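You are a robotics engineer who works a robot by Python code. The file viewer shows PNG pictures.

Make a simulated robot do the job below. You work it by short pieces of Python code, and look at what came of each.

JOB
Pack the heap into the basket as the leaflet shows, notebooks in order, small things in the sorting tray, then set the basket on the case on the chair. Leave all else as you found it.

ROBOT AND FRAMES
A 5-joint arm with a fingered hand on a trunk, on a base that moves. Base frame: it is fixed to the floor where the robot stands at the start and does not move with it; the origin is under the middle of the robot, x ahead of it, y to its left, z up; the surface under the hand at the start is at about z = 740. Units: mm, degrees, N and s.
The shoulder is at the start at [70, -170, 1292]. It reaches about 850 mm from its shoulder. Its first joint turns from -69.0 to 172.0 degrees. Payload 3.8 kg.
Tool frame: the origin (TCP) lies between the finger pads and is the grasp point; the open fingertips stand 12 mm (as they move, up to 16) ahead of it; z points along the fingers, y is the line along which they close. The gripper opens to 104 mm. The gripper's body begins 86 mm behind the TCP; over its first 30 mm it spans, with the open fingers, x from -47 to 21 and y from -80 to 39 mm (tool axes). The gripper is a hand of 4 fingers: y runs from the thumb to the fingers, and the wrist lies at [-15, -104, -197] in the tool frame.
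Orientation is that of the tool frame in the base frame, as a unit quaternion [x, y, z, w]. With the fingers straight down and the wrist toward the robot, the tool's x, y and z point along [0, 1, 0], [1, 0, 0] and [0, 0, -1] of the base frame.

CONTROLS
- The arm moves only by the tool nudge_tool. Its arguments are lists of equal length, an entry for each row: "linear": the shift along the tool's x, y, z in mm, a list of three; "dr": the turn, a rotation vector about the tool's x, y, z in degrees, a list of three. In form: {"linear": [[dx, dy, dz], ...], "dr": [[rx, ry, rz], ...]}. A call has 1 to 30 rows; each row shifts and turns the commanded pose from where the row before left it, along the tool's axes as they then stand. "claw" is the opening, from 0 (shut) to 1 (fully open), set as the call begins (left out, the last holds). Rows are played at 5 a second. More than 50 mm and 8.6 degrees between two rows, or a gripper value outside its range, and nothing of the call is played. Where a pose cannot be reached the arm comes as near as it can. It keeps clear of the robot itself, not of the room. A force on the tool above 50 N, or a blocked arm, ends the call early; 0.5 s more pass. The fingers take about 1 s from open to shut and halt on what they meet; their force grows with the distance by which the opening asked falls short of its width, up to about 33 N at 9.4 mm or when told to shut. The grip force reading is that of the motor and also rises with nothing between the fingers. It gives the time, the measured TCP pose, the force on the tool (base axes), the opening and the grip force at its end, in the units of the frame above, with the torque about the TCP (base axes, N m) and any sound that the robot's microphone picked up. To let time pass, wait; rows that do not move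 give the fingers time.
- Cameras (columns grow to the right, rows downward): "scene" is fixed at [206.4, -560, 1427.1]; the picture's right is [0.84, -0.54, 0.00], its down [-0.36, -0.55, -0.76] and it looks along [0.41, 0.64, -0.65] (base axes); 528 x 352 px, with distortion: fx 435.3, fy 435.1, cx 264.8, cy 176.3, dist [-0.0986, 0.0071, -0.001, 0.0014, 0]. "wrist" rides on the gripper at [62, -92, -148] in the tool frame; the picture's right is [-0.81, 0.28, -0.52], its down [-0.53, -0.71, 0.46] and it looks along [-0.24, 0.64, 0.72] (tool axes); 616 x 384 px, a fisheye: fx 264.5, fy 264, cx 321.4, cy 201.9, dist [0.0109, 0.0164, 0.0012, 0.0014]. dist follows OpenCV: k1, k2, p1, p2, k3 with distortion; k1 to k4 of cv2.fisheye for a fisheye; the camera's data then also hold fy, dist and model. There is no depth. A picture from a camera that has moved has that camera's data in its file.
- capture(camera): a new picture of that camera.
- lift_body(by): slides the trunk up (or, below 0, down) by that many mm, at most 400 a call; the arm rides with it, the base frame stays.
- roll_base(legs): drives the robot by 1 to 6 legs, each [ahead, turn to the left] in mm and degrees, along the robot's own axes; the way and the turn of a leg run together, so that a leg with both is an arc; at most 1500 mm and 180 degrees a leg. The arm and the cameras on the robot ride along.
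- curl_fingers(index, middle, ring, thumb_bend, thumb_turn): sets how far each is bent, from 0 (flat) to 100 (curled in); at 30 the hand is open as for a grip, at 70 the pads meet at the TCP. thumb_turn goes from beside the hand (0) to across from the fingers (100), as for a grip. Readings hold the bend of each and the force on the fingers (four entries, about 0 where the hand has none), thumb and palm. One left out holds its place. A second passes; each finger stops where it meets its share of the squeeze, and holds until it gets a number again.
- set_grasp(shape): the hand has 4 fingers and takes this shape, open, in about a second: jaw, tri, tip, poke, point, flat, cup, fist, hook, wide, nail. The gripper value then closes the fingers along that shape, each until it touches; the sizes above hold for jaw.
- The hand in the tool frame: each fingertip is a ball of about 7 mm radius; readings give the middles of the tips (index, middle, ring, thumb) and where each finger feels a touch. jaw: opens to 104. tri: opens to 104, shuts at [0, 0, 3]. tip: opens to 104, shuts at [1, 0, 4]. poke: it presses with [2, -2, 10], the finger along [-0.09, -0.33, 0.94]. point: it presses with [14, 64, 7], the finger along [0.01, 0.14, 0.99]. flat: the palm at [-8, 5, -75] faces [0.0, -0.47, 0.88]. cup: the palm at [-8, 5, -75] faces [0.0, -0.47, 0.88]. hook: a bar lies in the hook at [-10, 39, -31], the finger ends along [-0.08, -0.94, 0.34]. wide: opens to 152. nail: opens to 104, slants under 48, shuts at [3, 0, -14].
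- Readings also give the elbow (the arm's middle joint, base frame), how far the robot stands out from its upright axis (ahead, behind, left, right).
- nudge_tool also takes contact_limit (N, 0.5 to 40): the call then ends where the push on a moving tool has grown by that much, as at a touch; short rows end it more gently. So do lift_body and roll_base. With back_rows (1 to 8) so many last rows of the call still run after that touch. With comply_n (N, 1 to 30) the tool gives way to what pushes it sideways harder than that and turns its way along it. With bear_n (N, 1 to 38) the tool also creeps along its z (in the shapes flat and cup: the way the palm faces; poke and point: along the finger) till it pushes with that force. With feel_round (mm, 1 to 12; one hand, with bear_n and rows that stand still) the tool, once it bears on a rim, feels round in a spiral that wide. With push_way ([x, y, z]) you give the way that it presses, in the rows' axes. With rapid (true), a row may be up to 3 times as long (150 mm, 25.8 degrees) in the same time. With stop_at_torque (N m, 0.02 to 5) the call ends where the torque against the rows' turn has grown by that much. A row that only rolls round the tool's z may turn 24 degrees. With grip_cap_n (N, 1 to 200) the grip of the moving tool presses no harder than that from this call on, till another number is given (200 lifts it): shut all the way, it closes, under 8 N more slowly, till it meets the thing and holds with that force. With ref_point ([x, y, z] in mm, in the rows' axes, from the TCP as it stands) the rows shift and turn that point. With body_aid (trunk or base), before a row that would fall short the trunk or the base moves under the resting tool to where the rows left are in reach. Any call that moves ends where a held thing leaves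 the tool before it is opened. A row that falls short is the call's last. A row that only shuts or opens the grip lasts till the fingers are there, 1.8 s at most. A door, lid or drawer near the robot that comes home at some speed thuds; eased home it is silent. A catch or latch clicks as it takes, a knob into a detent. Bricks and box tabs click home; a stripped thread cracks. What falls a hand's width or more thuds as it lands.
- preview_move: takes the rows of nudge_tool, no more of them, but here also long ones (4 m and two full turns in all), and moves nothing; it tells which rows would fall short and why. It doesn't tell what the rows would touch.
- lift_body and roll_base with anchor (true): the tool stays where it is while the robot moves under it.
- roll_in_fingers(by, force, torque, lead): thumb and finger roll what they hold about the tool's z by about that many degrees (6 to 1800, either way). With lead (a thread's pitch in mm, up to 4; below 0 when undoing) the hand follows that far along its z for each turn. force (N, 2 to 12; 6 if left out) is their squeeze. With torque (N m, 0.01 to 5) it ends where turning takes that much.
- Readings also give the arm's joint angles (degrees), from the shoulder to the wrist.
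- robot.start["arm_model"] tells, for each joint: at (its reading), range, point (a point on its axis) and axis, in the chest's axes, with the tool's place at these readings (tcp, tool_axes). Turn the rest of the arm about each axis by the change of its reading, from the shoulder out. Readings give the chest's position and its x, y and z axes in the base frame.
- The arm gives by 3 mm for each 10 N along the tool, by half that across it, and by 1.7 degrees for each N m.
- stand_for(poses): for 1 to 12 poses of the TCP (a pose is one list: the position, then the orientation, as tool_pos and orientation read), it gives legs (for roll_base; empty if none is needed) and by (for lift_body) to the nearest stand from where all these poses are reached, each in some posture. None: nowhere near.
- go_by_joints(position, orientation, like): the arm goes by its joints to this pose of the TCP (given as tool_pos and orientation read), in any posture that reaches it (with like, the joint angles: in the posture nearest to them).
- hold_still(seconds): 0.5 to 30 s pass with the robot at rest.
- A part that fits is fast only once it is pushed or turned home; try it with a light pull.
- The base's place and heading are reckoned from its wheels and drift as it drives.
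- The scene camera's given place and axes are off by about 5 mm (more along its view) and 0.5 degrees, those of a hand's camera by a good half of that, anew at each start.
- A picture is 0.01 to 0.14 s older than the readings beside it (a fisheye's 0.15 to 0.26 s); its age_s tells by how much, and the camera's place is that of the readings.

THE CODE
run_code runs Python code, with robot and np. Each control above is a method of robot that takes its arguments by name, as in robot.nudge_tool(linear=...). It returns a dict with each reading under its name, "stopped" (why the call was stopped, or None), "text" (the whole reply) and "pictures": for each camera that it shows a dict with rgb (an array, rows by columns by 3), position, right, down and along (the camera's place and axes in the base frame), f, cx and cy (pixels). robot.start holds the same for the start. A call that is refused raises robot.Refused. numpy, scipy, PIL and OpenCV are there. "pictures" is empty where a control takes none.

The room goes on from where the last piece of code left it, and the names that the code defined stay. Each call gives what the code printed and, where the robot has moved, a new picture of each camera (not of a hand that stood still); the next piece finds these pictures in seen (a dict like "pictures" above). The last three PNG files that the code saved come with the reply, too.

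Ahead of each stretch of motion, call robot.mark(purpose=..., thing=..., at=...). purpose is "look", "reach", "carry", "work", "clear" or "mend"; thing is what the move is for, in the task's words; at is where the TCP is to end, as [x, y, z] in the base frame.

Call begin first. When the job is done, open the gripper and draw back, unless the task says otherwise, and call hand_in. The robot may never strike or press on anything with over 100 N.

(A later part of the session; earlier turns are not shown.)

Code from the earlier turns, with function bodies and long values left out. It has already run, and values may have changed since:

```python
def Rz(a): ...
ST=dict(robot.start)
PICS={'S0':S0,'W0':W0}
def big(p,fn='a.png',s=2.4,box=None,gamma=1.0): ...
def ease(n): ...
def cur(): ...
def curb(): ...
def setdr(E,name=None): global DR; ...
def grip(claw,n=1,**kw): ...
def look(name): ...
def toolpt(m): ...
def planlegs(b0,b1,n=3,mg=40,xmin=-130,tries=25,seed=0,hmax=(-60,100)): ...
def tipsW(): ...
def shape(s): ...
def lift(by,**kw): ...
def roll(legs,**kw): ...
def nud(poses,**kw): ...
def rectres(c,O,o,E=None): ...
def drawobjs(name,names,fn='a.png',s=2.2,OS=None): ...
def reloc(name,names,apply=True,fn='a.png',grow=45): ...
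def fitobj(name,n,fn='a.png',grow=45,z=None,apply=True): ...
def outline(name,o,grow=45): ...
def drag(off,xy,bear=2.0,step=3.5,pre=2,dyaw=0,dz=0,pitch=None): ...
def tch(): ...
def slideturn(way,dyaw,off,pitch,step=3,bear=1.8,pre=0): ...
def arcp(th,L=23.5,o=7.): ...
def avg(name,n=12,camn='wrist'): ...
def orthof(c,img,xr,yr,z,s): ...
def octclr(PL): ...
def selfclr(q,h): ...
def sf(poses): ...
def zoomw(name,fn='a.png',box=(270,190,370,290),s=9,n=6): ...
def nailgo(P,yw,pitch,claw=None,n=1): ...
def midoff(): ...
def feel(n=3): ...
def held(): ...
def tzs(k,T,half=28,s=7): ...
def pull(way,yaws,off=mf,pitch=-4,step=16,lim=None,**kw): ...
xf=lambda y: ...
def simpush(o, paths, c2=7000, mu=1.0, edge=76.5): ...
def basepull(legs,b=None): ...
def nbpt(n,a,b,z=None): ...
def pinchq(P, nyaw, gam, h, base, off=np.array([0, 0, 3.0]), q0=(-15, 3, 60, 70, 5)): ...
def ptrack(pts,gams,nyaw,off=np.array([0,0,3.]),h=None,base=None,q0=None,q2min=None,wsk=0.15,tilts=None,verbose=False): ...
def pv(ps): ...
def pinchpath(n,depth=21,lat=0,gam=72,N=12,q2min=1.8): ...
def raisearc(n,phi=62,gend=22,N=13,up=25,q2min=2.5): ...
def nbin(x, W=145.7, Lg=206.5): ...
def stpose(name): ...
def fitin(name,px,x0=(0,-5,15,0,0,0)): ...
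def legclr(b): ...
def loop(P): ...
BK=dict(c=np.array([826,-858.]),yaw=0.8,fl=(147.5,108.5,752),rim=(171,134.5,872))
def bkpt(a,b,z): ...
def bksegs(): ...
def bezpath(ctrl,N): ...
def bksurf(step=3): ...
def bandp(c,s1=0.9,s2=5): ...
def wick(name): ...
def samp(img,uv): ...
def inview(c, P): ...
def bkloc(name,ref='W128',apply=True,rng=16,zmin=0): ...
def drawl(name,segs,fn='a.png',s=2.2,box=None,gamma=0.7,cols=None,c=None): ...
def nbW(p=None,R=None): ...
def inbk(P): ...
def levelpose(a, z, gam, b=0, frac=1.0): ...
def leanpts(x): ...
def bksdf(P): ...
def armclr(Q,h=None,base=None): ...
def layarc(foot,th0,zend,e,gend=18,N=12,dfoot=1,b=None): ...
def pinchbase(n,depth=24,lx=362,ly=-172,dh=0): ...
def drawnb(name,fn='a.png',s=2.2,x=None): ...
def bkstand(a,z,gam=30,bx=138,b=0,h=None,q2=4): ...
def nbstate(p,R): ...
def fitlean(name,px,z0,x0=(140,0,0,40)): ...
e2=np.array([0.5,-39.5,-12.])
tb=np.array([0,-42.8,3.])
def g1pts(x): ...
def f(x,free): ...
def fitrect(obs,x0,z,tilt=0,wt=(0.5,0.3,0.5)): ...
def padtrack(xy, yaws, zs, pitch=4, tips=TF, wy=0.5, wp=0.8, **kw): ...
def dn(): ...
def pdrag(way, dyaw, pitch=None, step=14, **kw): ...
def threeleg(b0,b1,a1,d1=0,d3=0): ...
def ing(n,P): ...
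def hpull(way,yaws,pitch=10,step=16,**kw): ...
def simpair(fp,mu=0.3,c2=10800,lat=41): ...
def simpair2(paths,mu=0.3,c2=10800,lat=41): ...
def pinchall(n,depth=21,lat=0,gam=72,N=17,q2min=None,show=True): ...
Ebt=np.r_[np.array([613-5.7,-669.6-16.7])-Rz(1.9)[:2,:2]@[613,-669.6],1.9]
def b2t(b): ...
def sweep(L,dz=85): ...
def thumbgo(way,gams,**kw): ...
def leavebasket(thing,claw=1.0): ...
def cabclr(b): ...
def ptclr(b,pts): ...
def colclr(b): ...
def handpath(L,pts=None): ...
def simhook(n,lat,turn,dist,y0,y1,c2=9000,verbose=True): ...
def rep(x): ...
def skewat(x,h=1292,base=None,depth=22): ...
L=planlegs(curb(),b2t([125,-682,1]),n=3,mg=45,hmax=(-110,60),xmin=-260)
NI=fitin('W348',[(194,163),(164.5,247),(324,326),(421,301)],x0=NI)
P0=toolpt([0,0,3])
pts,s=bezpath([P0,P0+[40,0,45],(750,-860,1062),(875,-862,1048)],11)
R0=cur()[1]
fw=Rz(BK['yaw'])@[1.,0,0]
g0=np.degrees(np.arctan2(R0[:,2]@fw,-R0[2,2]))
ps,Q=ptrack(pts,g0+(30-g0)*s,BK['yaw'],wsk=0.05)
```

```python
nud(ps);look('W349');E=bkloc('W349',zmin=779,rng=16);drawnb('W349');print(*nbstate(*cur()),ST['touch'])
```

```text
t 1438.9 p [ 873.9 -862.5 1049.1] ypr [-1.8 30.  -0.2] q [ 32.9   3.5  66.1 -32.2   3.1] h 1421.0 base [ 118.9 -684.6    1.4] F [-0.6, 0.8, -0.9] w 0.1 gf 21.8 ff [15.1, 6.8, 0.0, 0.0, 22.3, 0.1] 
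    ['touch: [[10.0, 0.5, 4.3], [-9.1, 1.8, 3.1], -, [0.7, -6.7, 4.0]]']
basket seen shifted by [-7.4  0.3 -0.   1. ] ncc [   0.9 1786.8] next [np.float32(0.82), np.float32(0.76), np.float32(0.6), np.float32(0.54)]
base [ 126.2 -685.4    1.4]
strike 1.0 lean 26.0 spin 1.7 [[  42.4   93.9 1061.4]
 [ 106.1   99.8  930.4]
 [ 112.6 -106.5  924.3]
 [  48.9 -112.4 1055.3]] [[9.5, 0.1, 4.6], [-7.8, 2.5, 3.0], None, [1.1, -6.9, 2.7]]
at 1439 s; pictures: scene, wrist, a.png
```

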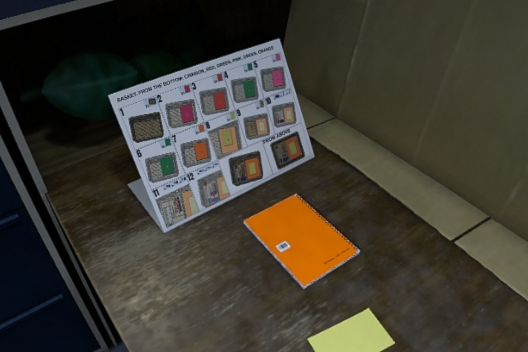

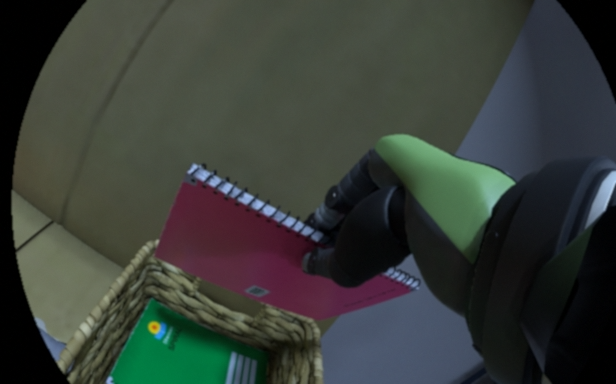

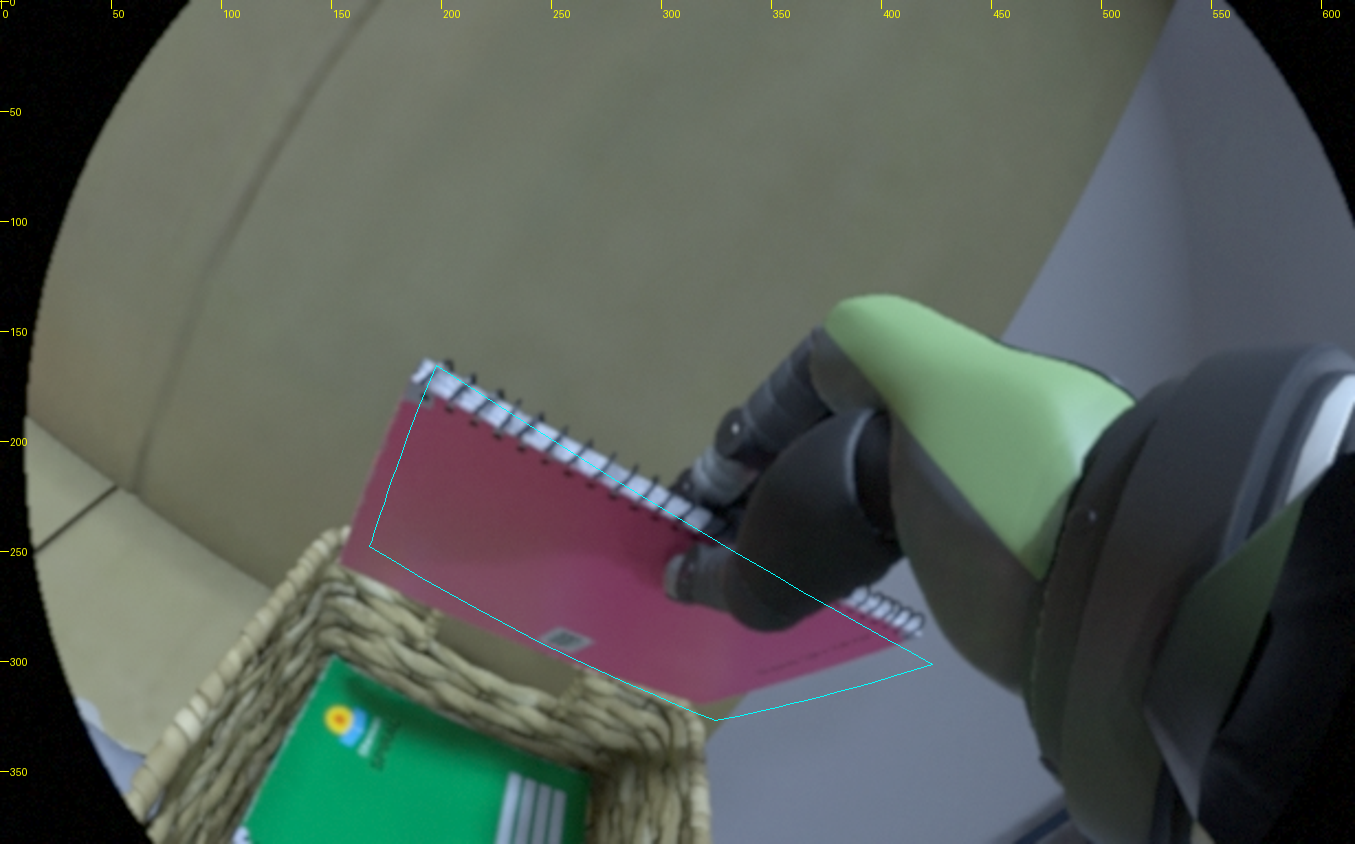

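```python
NI=fitin('W349',[(187,171.5),(155,256),(318.5,320),(417,289)],x0=NI);drawnb('W349');print(*nbstate(*cur()),ST['fingertips']);print(e2,tb,inbk(nbpt('g1',73,0)),inbk(nbpt('g1',-73,0)))
fitobj('W349','g1',fn='b.png',apply=False)
```

```text
[ 0.  -3.6 12.1  5.4  6.4 -9.2] [-0.1  0.2 -0.3 -0.3  0.1  0.2  0.2  0.   0.7]
strike 8.1 lean 24.1 spin 0.8 [[  31.7   95.8 1059.7]
 [  90.3  106.5  926.8]
 [ 120.7  -97.8  923.8]
 [  62.  -108.4 1056.8]] [[10.4, 2.8, 4.4], [-6.5, 7.2, 2.6], [-25.4, -4.3, -66.5], [0.7, -11.7, 2.8]]
[  0.5 -39.5 -12. ] [  0.  -42.8   3. ] [149.9  -0.3 774.8] [  3.9  -1.3 774.8]
g1 [ 899.6 -857.8    0.7] moved [-3.4 -0.1 -0.5] n 112 inl 0.69
at 1439 s; pictures: a.png, b.png
```

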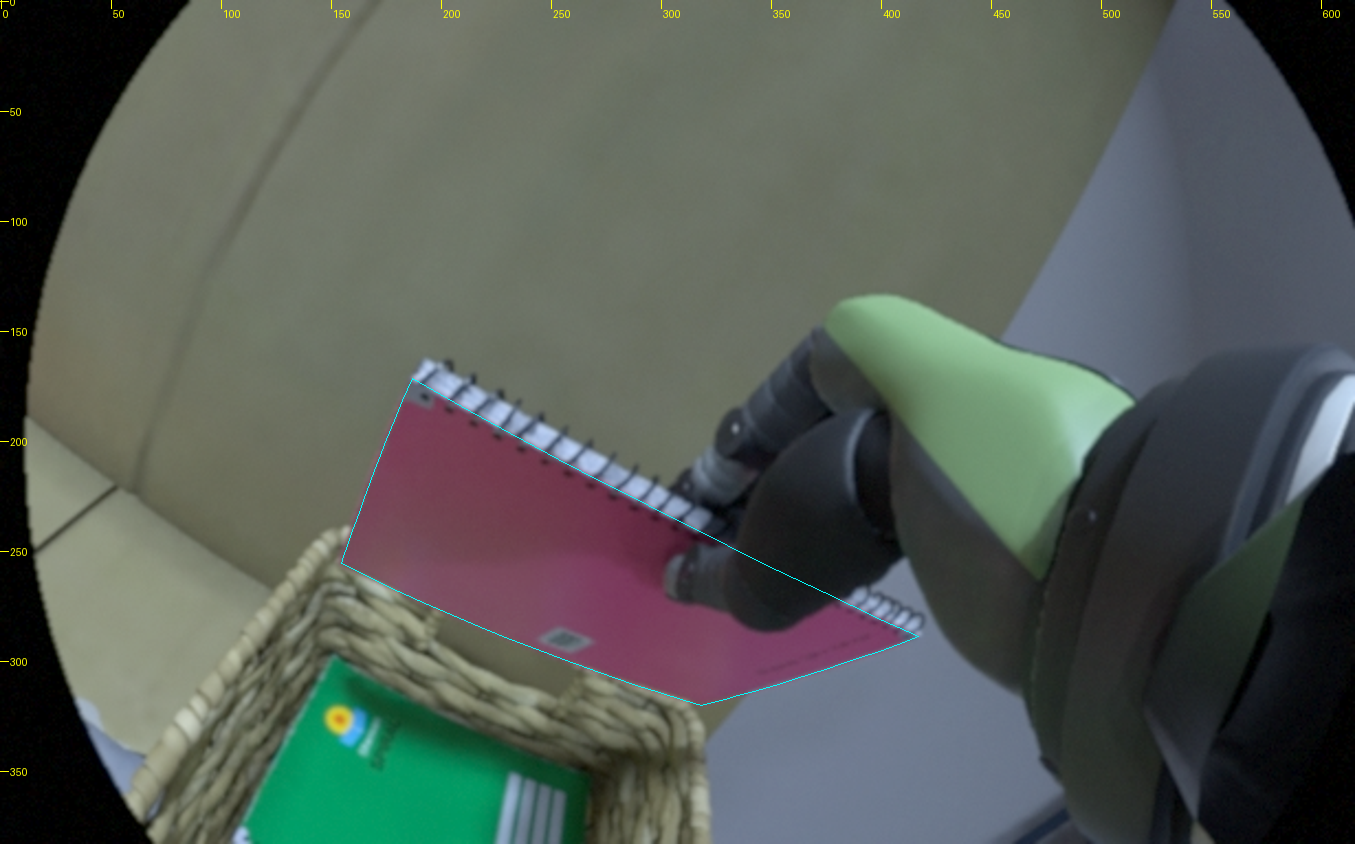

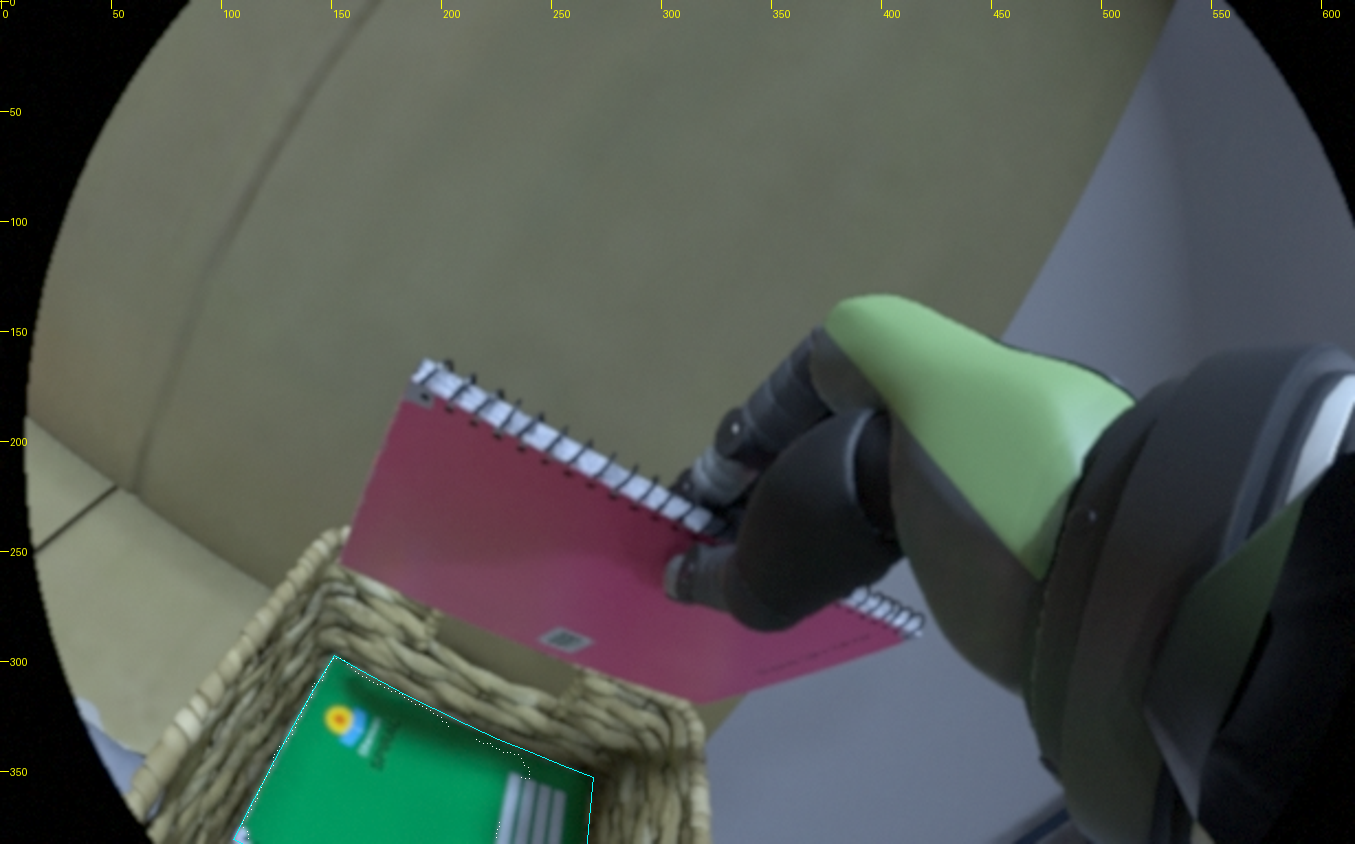

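```python
mb=nbin(NI)[1:3].mean(0)
for tl in (-6,-3,0,3,6):
    ps,Q=ptrack([bkpt(128,0,905)],[31],BK['yaw'],off=mb,wsk=0.02,tilts=tl);s_,W=nbstate(*ps[-1]);print(tl,s_,W.round().tolist(),Q[-1].round())
```

```text
-6 strike 14.0 lean 23.7 spin -5.1 [[47.0, 100.0, 1029.0], [107.0, 101.0, 896.0], [149.0, -101.0, 914.0], [89.0, -101.0, 1047.0]] [ 37.   2.  54. -23.  -4.]
-3 strike 11.0 lean 24.6 spin -2.2 [[50.0, 96.0, 1033.0], [110.0, 102.0, 901.0], [146.0, -102.0, 909.0], [85.0, -107.0, 1041.0]] [ 37.   3.  54. -23.  -1.]
0 strike 7.9 lean 25.2 spin 0.8 [[52.0, 92.0, 1038.0], [113.0, 102.0, 906.0], [143.0, -102.0, 904.0], [82.0, -113.0, 1035.0]] [ 37.   4.  54. -23.   3.]
3 strike 4.7 lean 25.5 spin 3.8 [[55.0, 87.0, 1043.0], [116.0, 102.0, 912.0], [140.0, -102.0, 898.0], [78.0, -118.0, 1029.0]] [ 37.   4.  54. -23.   7.]
6 strike 1.5 lean 25.7 spin 6.8 [[57.0, 81.0, 1047.0], [119.0, 102.0, 917.0], [137.0, -102.0, 893.0], [75.0, -123.0, 1023.0]] [ 37.   5.  54. -23.  11.]
at 1439 s; pictures: none, as the robot has not moved
```

```python
E0_=toolpt(mb);t=np.array(ease(4));tg=bkpt(124,0,905)
ps,Q=ptrack([E0_+(tg-E0_)*s for s in t],30+1*t,BK['yaw'],off=mb,wsk=0.02,tilts=3.5*t);print(*nbstate(*ps[-1]))
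if pv(ps):
    nud(ps);lift(-85);look('W350');drawnb('W350');print(*nbstate(*cur()),ST['force'])
```

```text
strike 4.2 lean 25.6 spin 4.3 [[  51.2   85.8 1043.6]
 [ 112.8  102.4  912.7]
 [ 135.2 -102.4  897.3]
 [  73.5 -118.9 1028.3]]
4 rows: every row is in reach
t 1440.6 p [ 898.6 -871.2 1028.7] ypr [-5.9 30.9  4.1] q [ 35.9   4.3  55.7 -23.7   7.5] h 1421.0 base [ 126.3 -685.5    1.4] F [0.2, 0.5, -1.9] w 0.1 gf 21.9 ff [13.8, 7.7, 0.0, 0.0, 22.0, 0.0] 
    ['touch: [[10.0, 1.1, 3.7], [-8.4, 2.9, 2.7], -, [1.2, -6.0, 3.0]]']
t 1442.2 p [ 899.3 -872.   942.2] ypr [-6.  30.9  4. ] q [ 36.    4.3  55.7 -23.8   7.5] h 1335.5 base [ 124.1 -685.7    1.4] F [0.4, -0.5, -1.6] w 0.1 gf 21.9 ff [15.2, 7.1, 0.1, 0.0, 22.9, 0.0] 
    ['touch: [[8.8, 1.1, 3.7], [-10.1, 1.4, 3.5], -, [2.3, -6.6, 2.8]]']
strike 4.4 lean 25.7 spin 4.2 [[  53.4   86.3  958.5]
 [ 115.2  103.   827.6]
 [ 138.4 -101.7  812.5]
 [  76.6 -118.3  943.4]] [-0.2, -0.5, -1.8]
at 1443 s; pictures: scene, wrist, a.png
```

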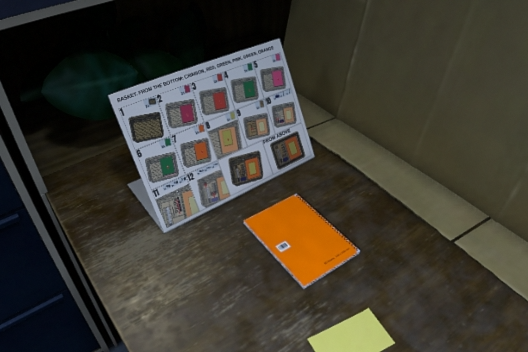

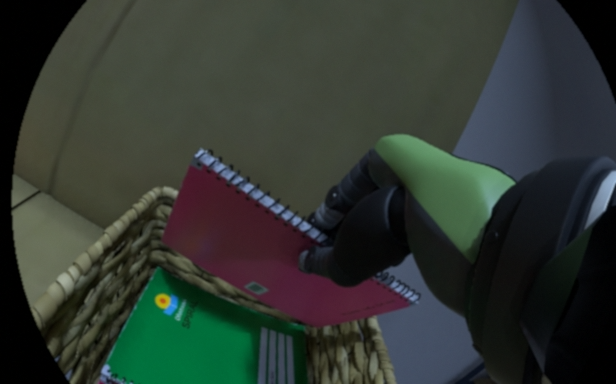

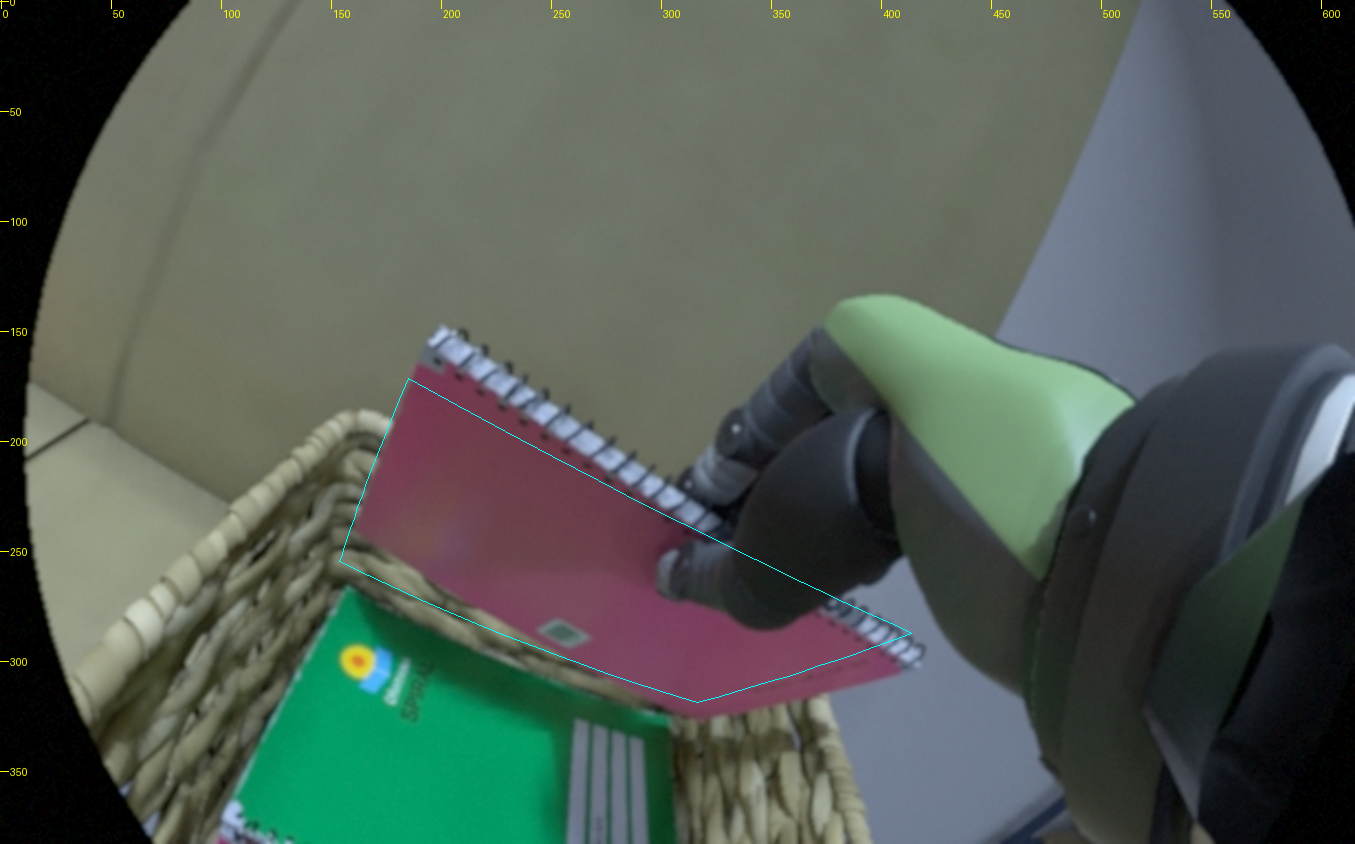

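```python
NI=fitin('W350',[(193,157.5),(161.5,244),(318,327),(418,304)],x0=NI);drawnb('W350');print(*nbstate(*cur()),ST['fingertips'])
x=fitobj('W350','g1',fn='b.png',apply=False);print(inbk(np.r_[x[:2],779]))
```

```text
[ 0.4 -6.7 15.2  4.8  4.5 -1.6] [ 0.1  0.5 -0.  -0.9 -0.   0.9  0.1 -0.8 -0.8]
strike -4.2 lean 26.6 spin 6.9 [[  62.    87.   964.3]
 [ 128.   101.7  835.2]
 [ 125.3 -103.3  810.6]
 [  59.3 -118.   939.7]] [[10.2, 3.9, 4.6], [-8.0, 7.0, 3.8], [-25.4, -4.3, -66.5], [1.5, -11.5, 3.3]]
g1 [ 902.4 -858.1    1.3] moved [-0.5 -0.4  0.1] n 107 inl 0.85
[ 76.4  -1.2 779. ]
at 1443 s; pictures: a.png, b.png
```

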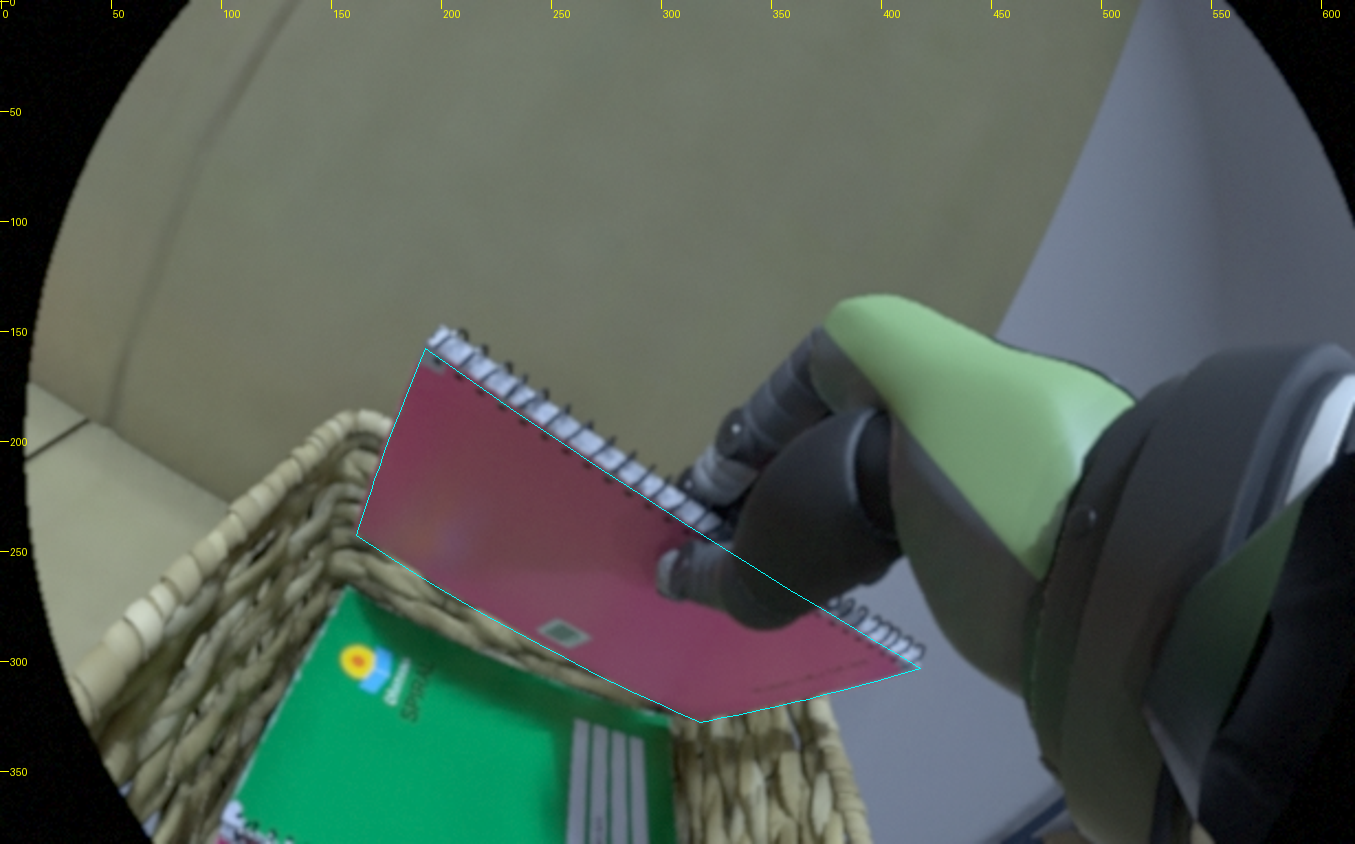

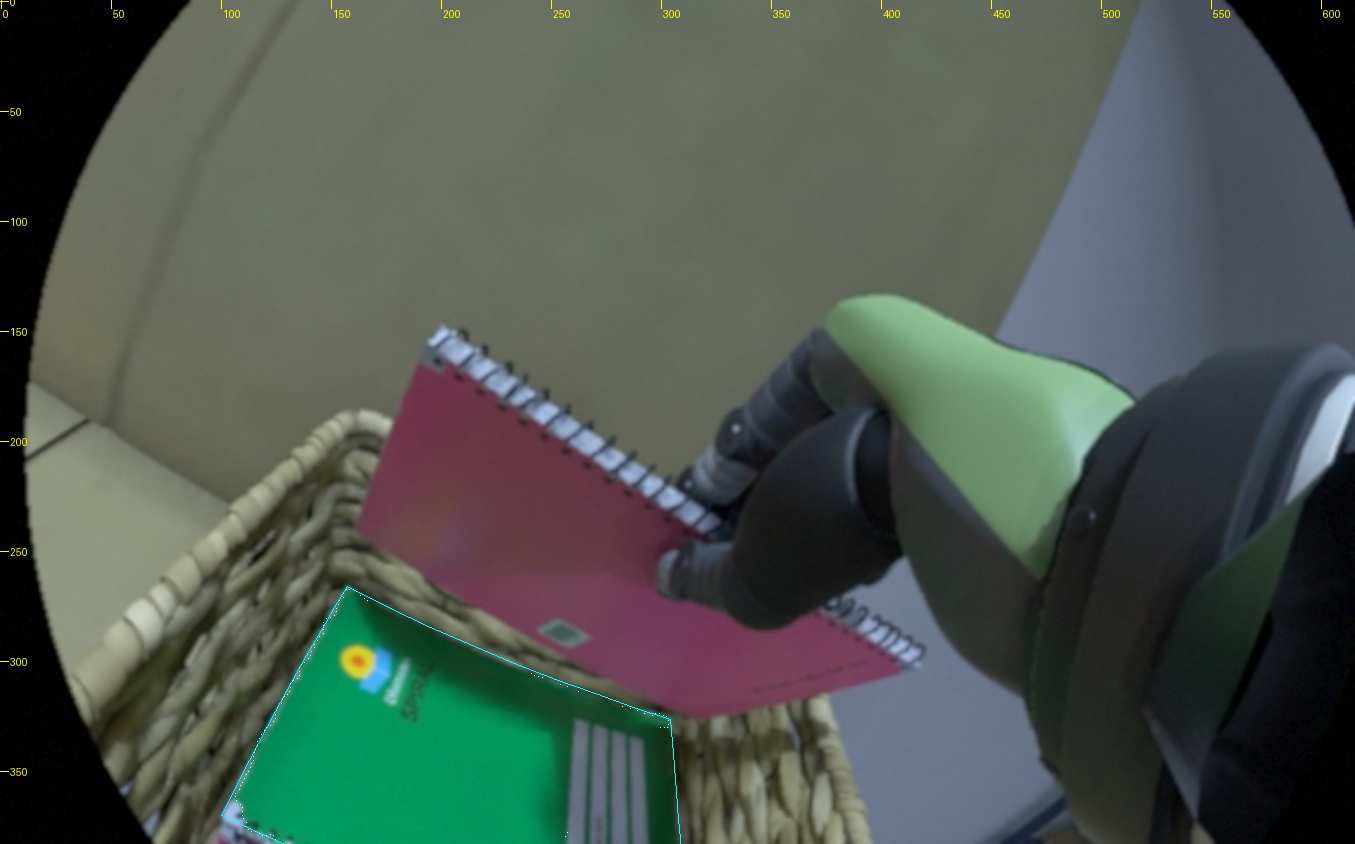

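```python
mb=nbin(NI)[1:3].mean(0);E0_=toolpt(mb);t=np.array(ease(4));tg=bkpt(132,0,800)
ps,Q=ptrack([E0_+(tg-E0_)*s for s in t],31+0*t,BK['yaw'],off=mb,wsk=0.02,tilts=3.5-4.5*t);print(*nbstate(*ps[-1]),armclr(Q))
if pv(ps):
    nud(ps);look('W351');drawnb('W351');print(*nbstate(*cur()),ST['force'])
```

```text
strike 0.7 lean 26.6 spin 2.4 [[  63.5   95.5  934.4]
 [ 128.6  103.1  804.3]
 [ 135.4 -103.1  795.7]
 [  70.3 -110.7  925.8]] (array([115., 112., 109., 108.]), array([131., 125., 120., 117.]), array([139., 134., 130., 127.]))
4 rows: every row is in reach
t 1444.0 p [ 903.9 -864.8  922.4] ypr [-0.9 31.  -1.1] q [ 38.3   3.3  47.2 -17.5   1.8] h 1335.5 base [ 124.4 -685.9    1.4] F [-0.1, -0.9, -1.1] w 0.1 gf 21.9 ff [15.2, 7.6, 0.1, 0.0, 23.4, 0.0] 
    ['touch: [[8.4, 0.4, 3.9], [-9.4, 1.1, 2.9], -, [2.4, -7.2, 2.8]]']
strike 0.5 lean 26.4 spin 2.6 [[  61.3   96.8  934.8]
 [ 126.   104.8  804.5]
 [ 132.6 -101.4  795.1]
 [  67.8 -109.4  925.4]] [-0.3, -0.1, -0.7]
at 1444 s; pictures: scene, wrist, a.png
```

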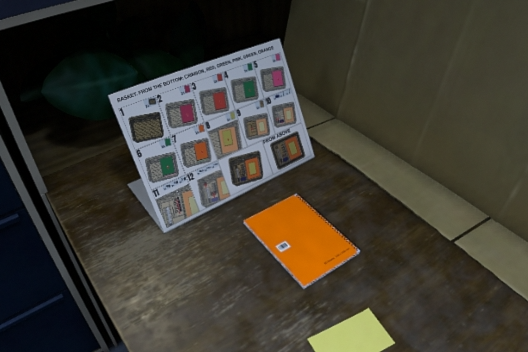

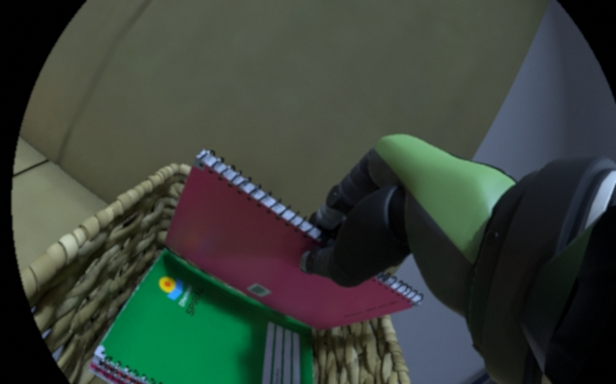

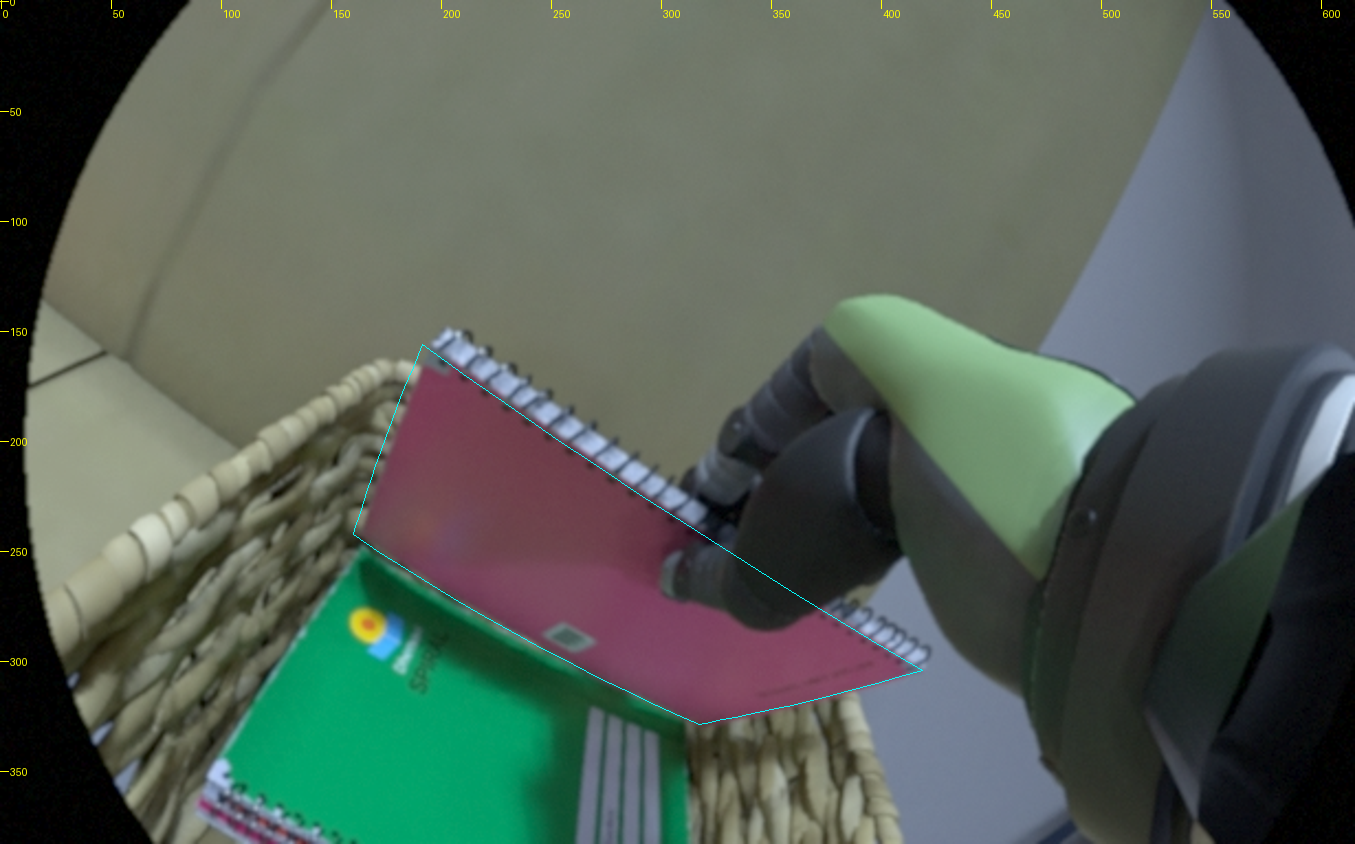

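```python
NI=fitin('W351',[(195,158),(164.5,245),(320,329),(421,305)],x0=NI);mb=nbin(NI)[1:3].mean(0);print(*nbstate(*cur()))
ps,Q=ptrack([bkpt(136,0.5,796),bkpt(140,0.5,792)],[31,31],BK['yaw'],off=mb,wsk=0.02,tilts=-1)
nud(ps);r=lift(-22,contact_limit=4);look('W352');drawnb('W352');print(*nbstate(*cur()),ST['force'],ST['touch'])
```

```text
[-1.9 -5.5 14.3  4.   4.5 -1.2] [ 0.1  0.4 -0.4 -0.8  0.5  0.7 -0.2 -0.5 -0.2]
strike 0.0 lean 26.4 spin 2.1 [[  64.1   94.9  933.6]
 [ 128.8  100.7  803.2]
 [ 132.5 -105.6  795.8]
 [  67.8 -111.5  926.2]]
t 1445.3 p [ 911.7 -861.6  914.6] ypr [-0.3 31.2 -1.2] q [ 41.2   2.9  40.2 -13.2   1.3] h 1335.5 base [ 124.4 -685.9    1.4] F [0.2, 0.4, -0.7] w 0.1 gf 21.6 ff [14.6, 8.0, 0.1, 0.1, 23.2, 0.0] 
    ['touch: [[7.7, 1.9, 4.0], [-9.2, 2.3, 2.7], -, [0.5, -5.7, 3.1]]']
t 1447.3 p [ 913.7 -862.2  897.5] ypr [-0.3 31.2 -1.2] q [ 41.2   3.   40.8 -13.8   1.3] h 1316.5 base [ 124.6 -685.7    1.4] F [-0.9, 0.5, 0.7] w 0.1 gf 22.0 ff [14.9, 8.4, 0.0, 0.0, 23.7, 0.0] STOP the force on the tool changed by as much as was asked; the commanded pose is now the measured one
    ['touch: [[9.2, 1.0, 4.2], [-9.1, 2.2, 1.7], -, [1.2, -6.2, 3.1]]']
strike 0.5 lean 26.7 spin 1.8 [[  73.7   95.8  910.6]
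 [ 139.1  101.5  780.5]
 [ 144.1 -104.9  774.1]
 [  78.7 -110.5  904.1]] [-0.5, -0.4, -0.7] [[9.6, 0.9, 4.2], [-8.7, 2.1, 2.7], None, [1.3, -6.2, 2.7]]
at 1448 s; pictures: scene, wrist, a.png
```

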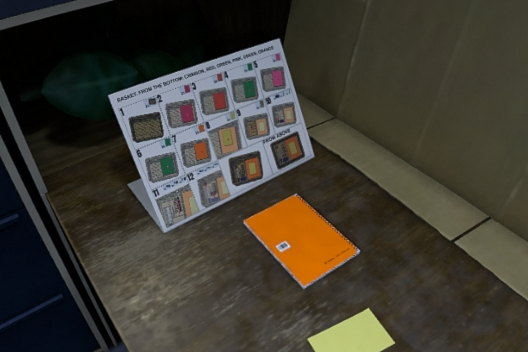

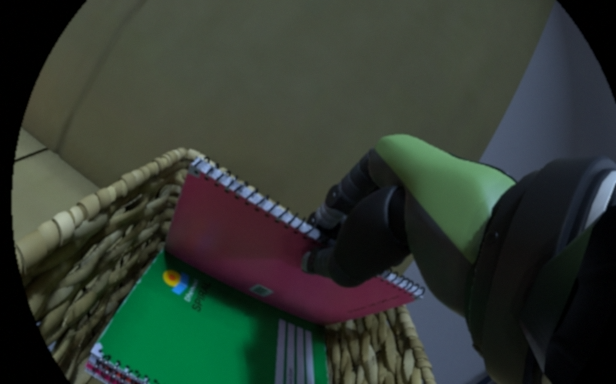

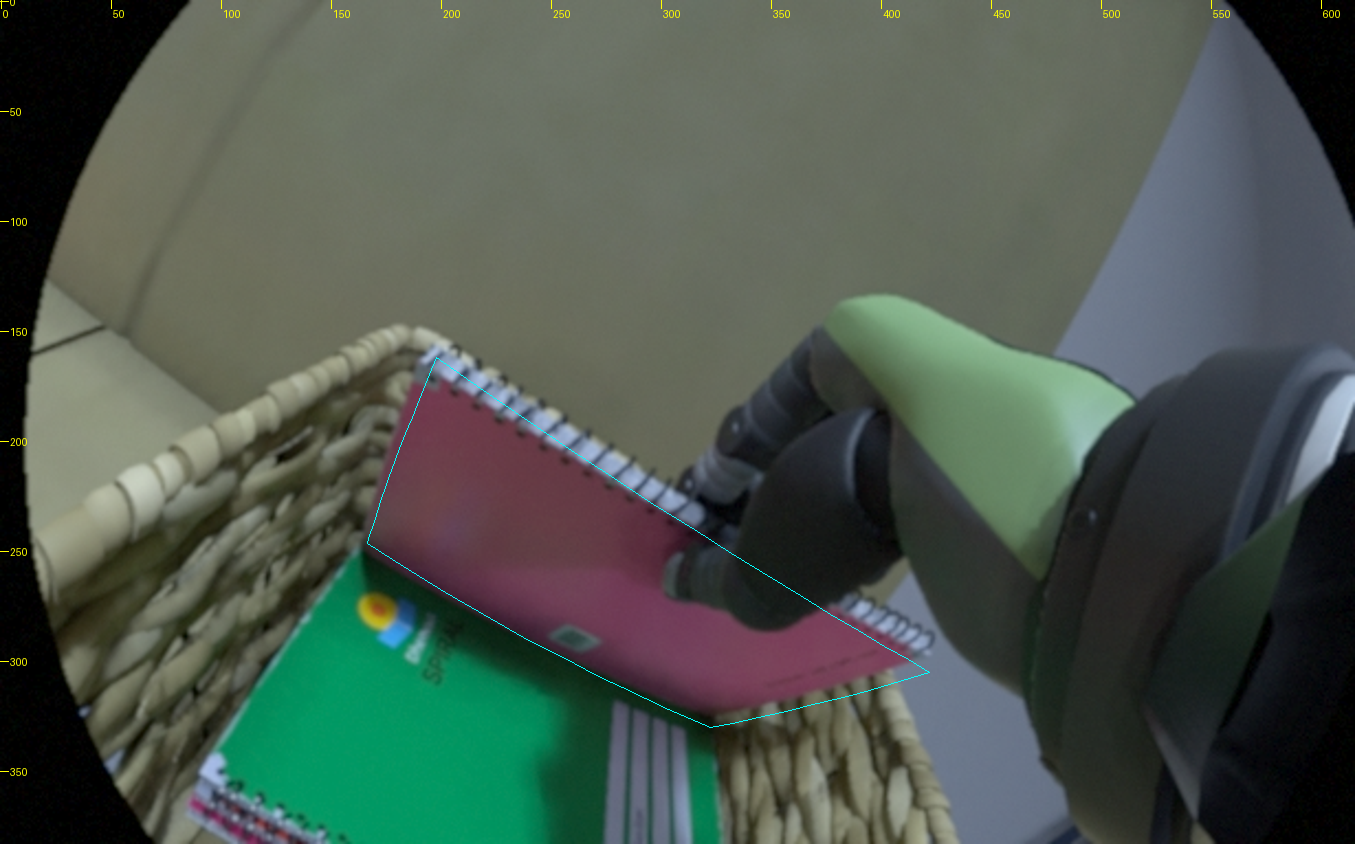

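```python
NI=fitin('W352',[(191,164),(164.5,250),(324,324),(422,298)],x0=NI);print(*nbstate(*cur()))
grip(0.68,n=4);look('W353');big(PICS['W353'],'a.png',s=2.2,gamma=0.7);print(ST['touch'],ST['fingertips'],ST['finger forces'])
```

```text
[ 0.5 -4.4 14.9  3.2  4.3 -4.1] [-0.1  0.7 -0.3 -1.1 -0.   1.   0.3 -0.7  0.3]
strike 3.6 lean 26.9 spin -0.2 [[  70.5   98.2  908.2]
 [ 136.4  102.   778.3]
 [ 149.2 -104.1  778.8]
 [  83.3 -107.9  908.7]]
t 1450.1 p [ 912.3 -861.   897.1] ypr [-0.3 31.2 -1.2] q [ 41.2   3.   40.7 -13.7   1.3] h 1316.4 base [ 124.5 -685.7    1.4] F [-0.2, 0.2, -0.8] w 72.2 gf 0.1 ff [0.0, 0.0, 0.0, 0.0, 0.5, 0.0] 
    ['mean force: [-0.34, 0.15, -0.15]', 'touch: [-, -, -, [2.5, -41.1, -2.7]]']
[None, None, None, [-0.9, -37.0, -1.2]] [[9.2, 42.3, 4.2], [-9.3, 42.3, 4.4], [-24.9, -7.1, -56.0], [-0.3, -43.6, 2.1]] [0.0, 0.0, 0.0, 0.0, 0.5, 0.1]
at 1451 s; pictures: scene, wrist, a.png
```

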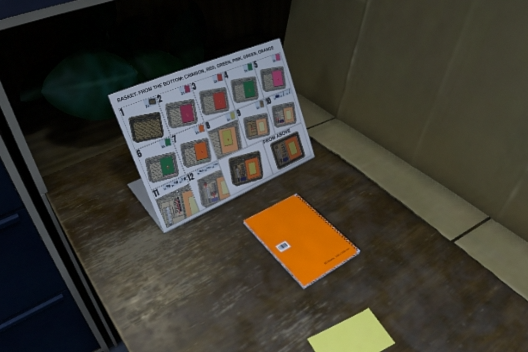

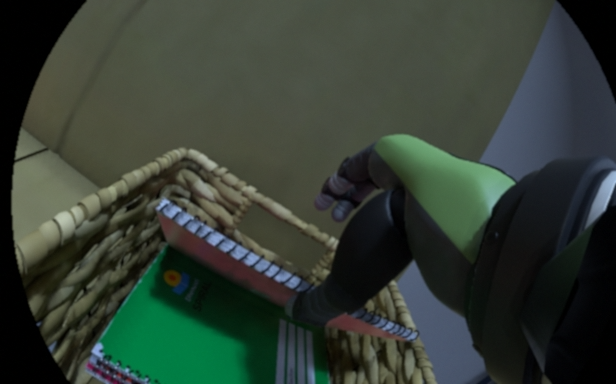

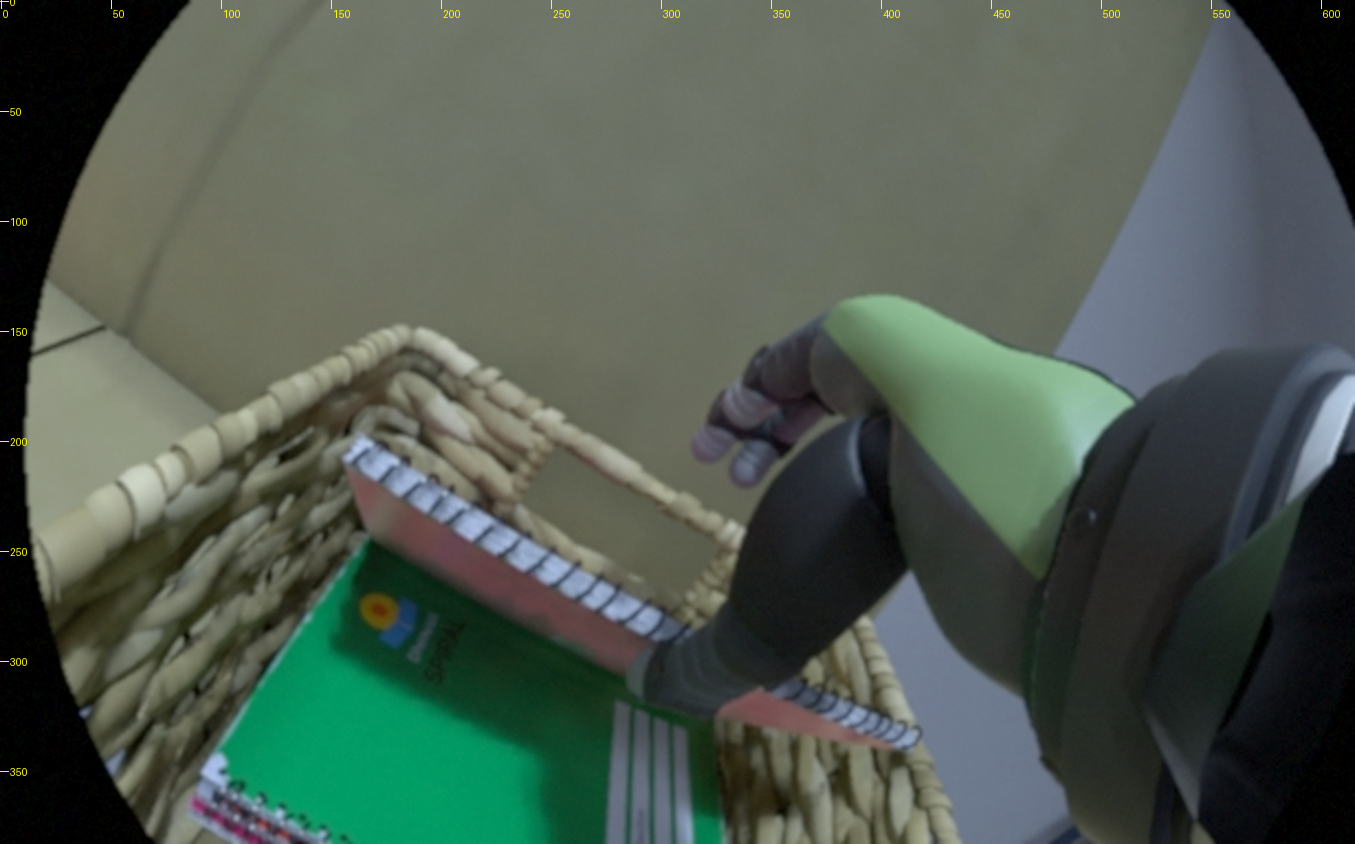

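```python
X=fitlean('W353',[(156,208),(168.5,244),(324,327),(413,341)],z0=779)
ps,Q=layarc(X[:3],X[4],779+28,e2,gend=19,b=2,dfoot=3);pv(ps)
```

```text
[147.8  -1.3 777.3   0.7  42.6] [-0.  -0.4 -0.1  0.4  0.1 -1.2  0.5  0.6 -1.2]
start offset [-2.9  0.   2.3]
[[ 41.   3.  41. -14.   1.]
 [ 48.   3.  17.  -8.   2.]]
[93. 90. 88. 86. 83. 78. 73. 68. 62. 57. 53. 51.]
[93. 90. 85. 80. 76. 71. 66. 61. 57. 52. 49. 48.]
[111. 106. 100.  94.  89.  84.  79.  75.  71.  68.  66.  65.]
12 rows: every row is in reach
at 1451 s; pictures: scene, wrist
```

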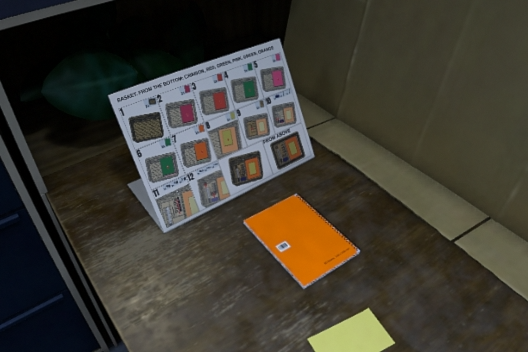

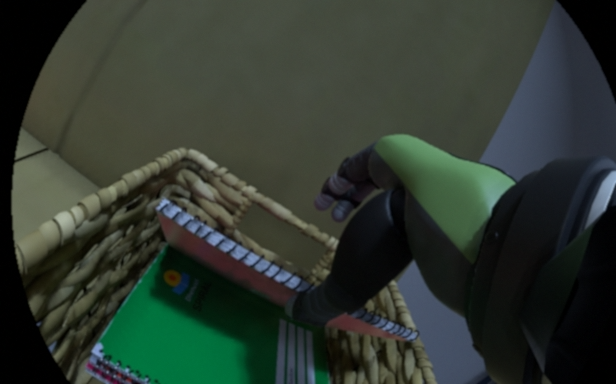

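```python
nud(ps);look('W354');print([inbk(t).round(1) for t in tipsW()],ST['touch'],ST['finger forces']);big(PICS['W354'],'a.png',s=2.2,gamma=0.7)
```

```text
t 1453.6 p [ 875.7 -856.   808.4] ypr [-1.6 19.4 -0.1] q [48.6  2.5 14.2 -6.5  2. ] h 1317.4 base [ 125.3 -686.2    1.4] F [-3.2, -0.8, 1.0] w 73.2 gf 0.0 ff [0.0, 0.0, 0.0, 0.2, 4.0, 0.0] 
    ['touch: [-, -, -, [-0.3, -40.8, -17.7]]']
[array([ 91.5,   9.3, 818.5]), array([ 90.8,  -9.2, 818.3]), array([ 23.6, -21.9, 858.9]), array([  9.5,   3.5, 790.1])] [None, None, None, [-0.6, -41.0, -18.7]] [0.0, 0.0, 0.0, 0.0, 2.9, 0.0]
at 1454 s; pictures: scene, wrist, a.png
```

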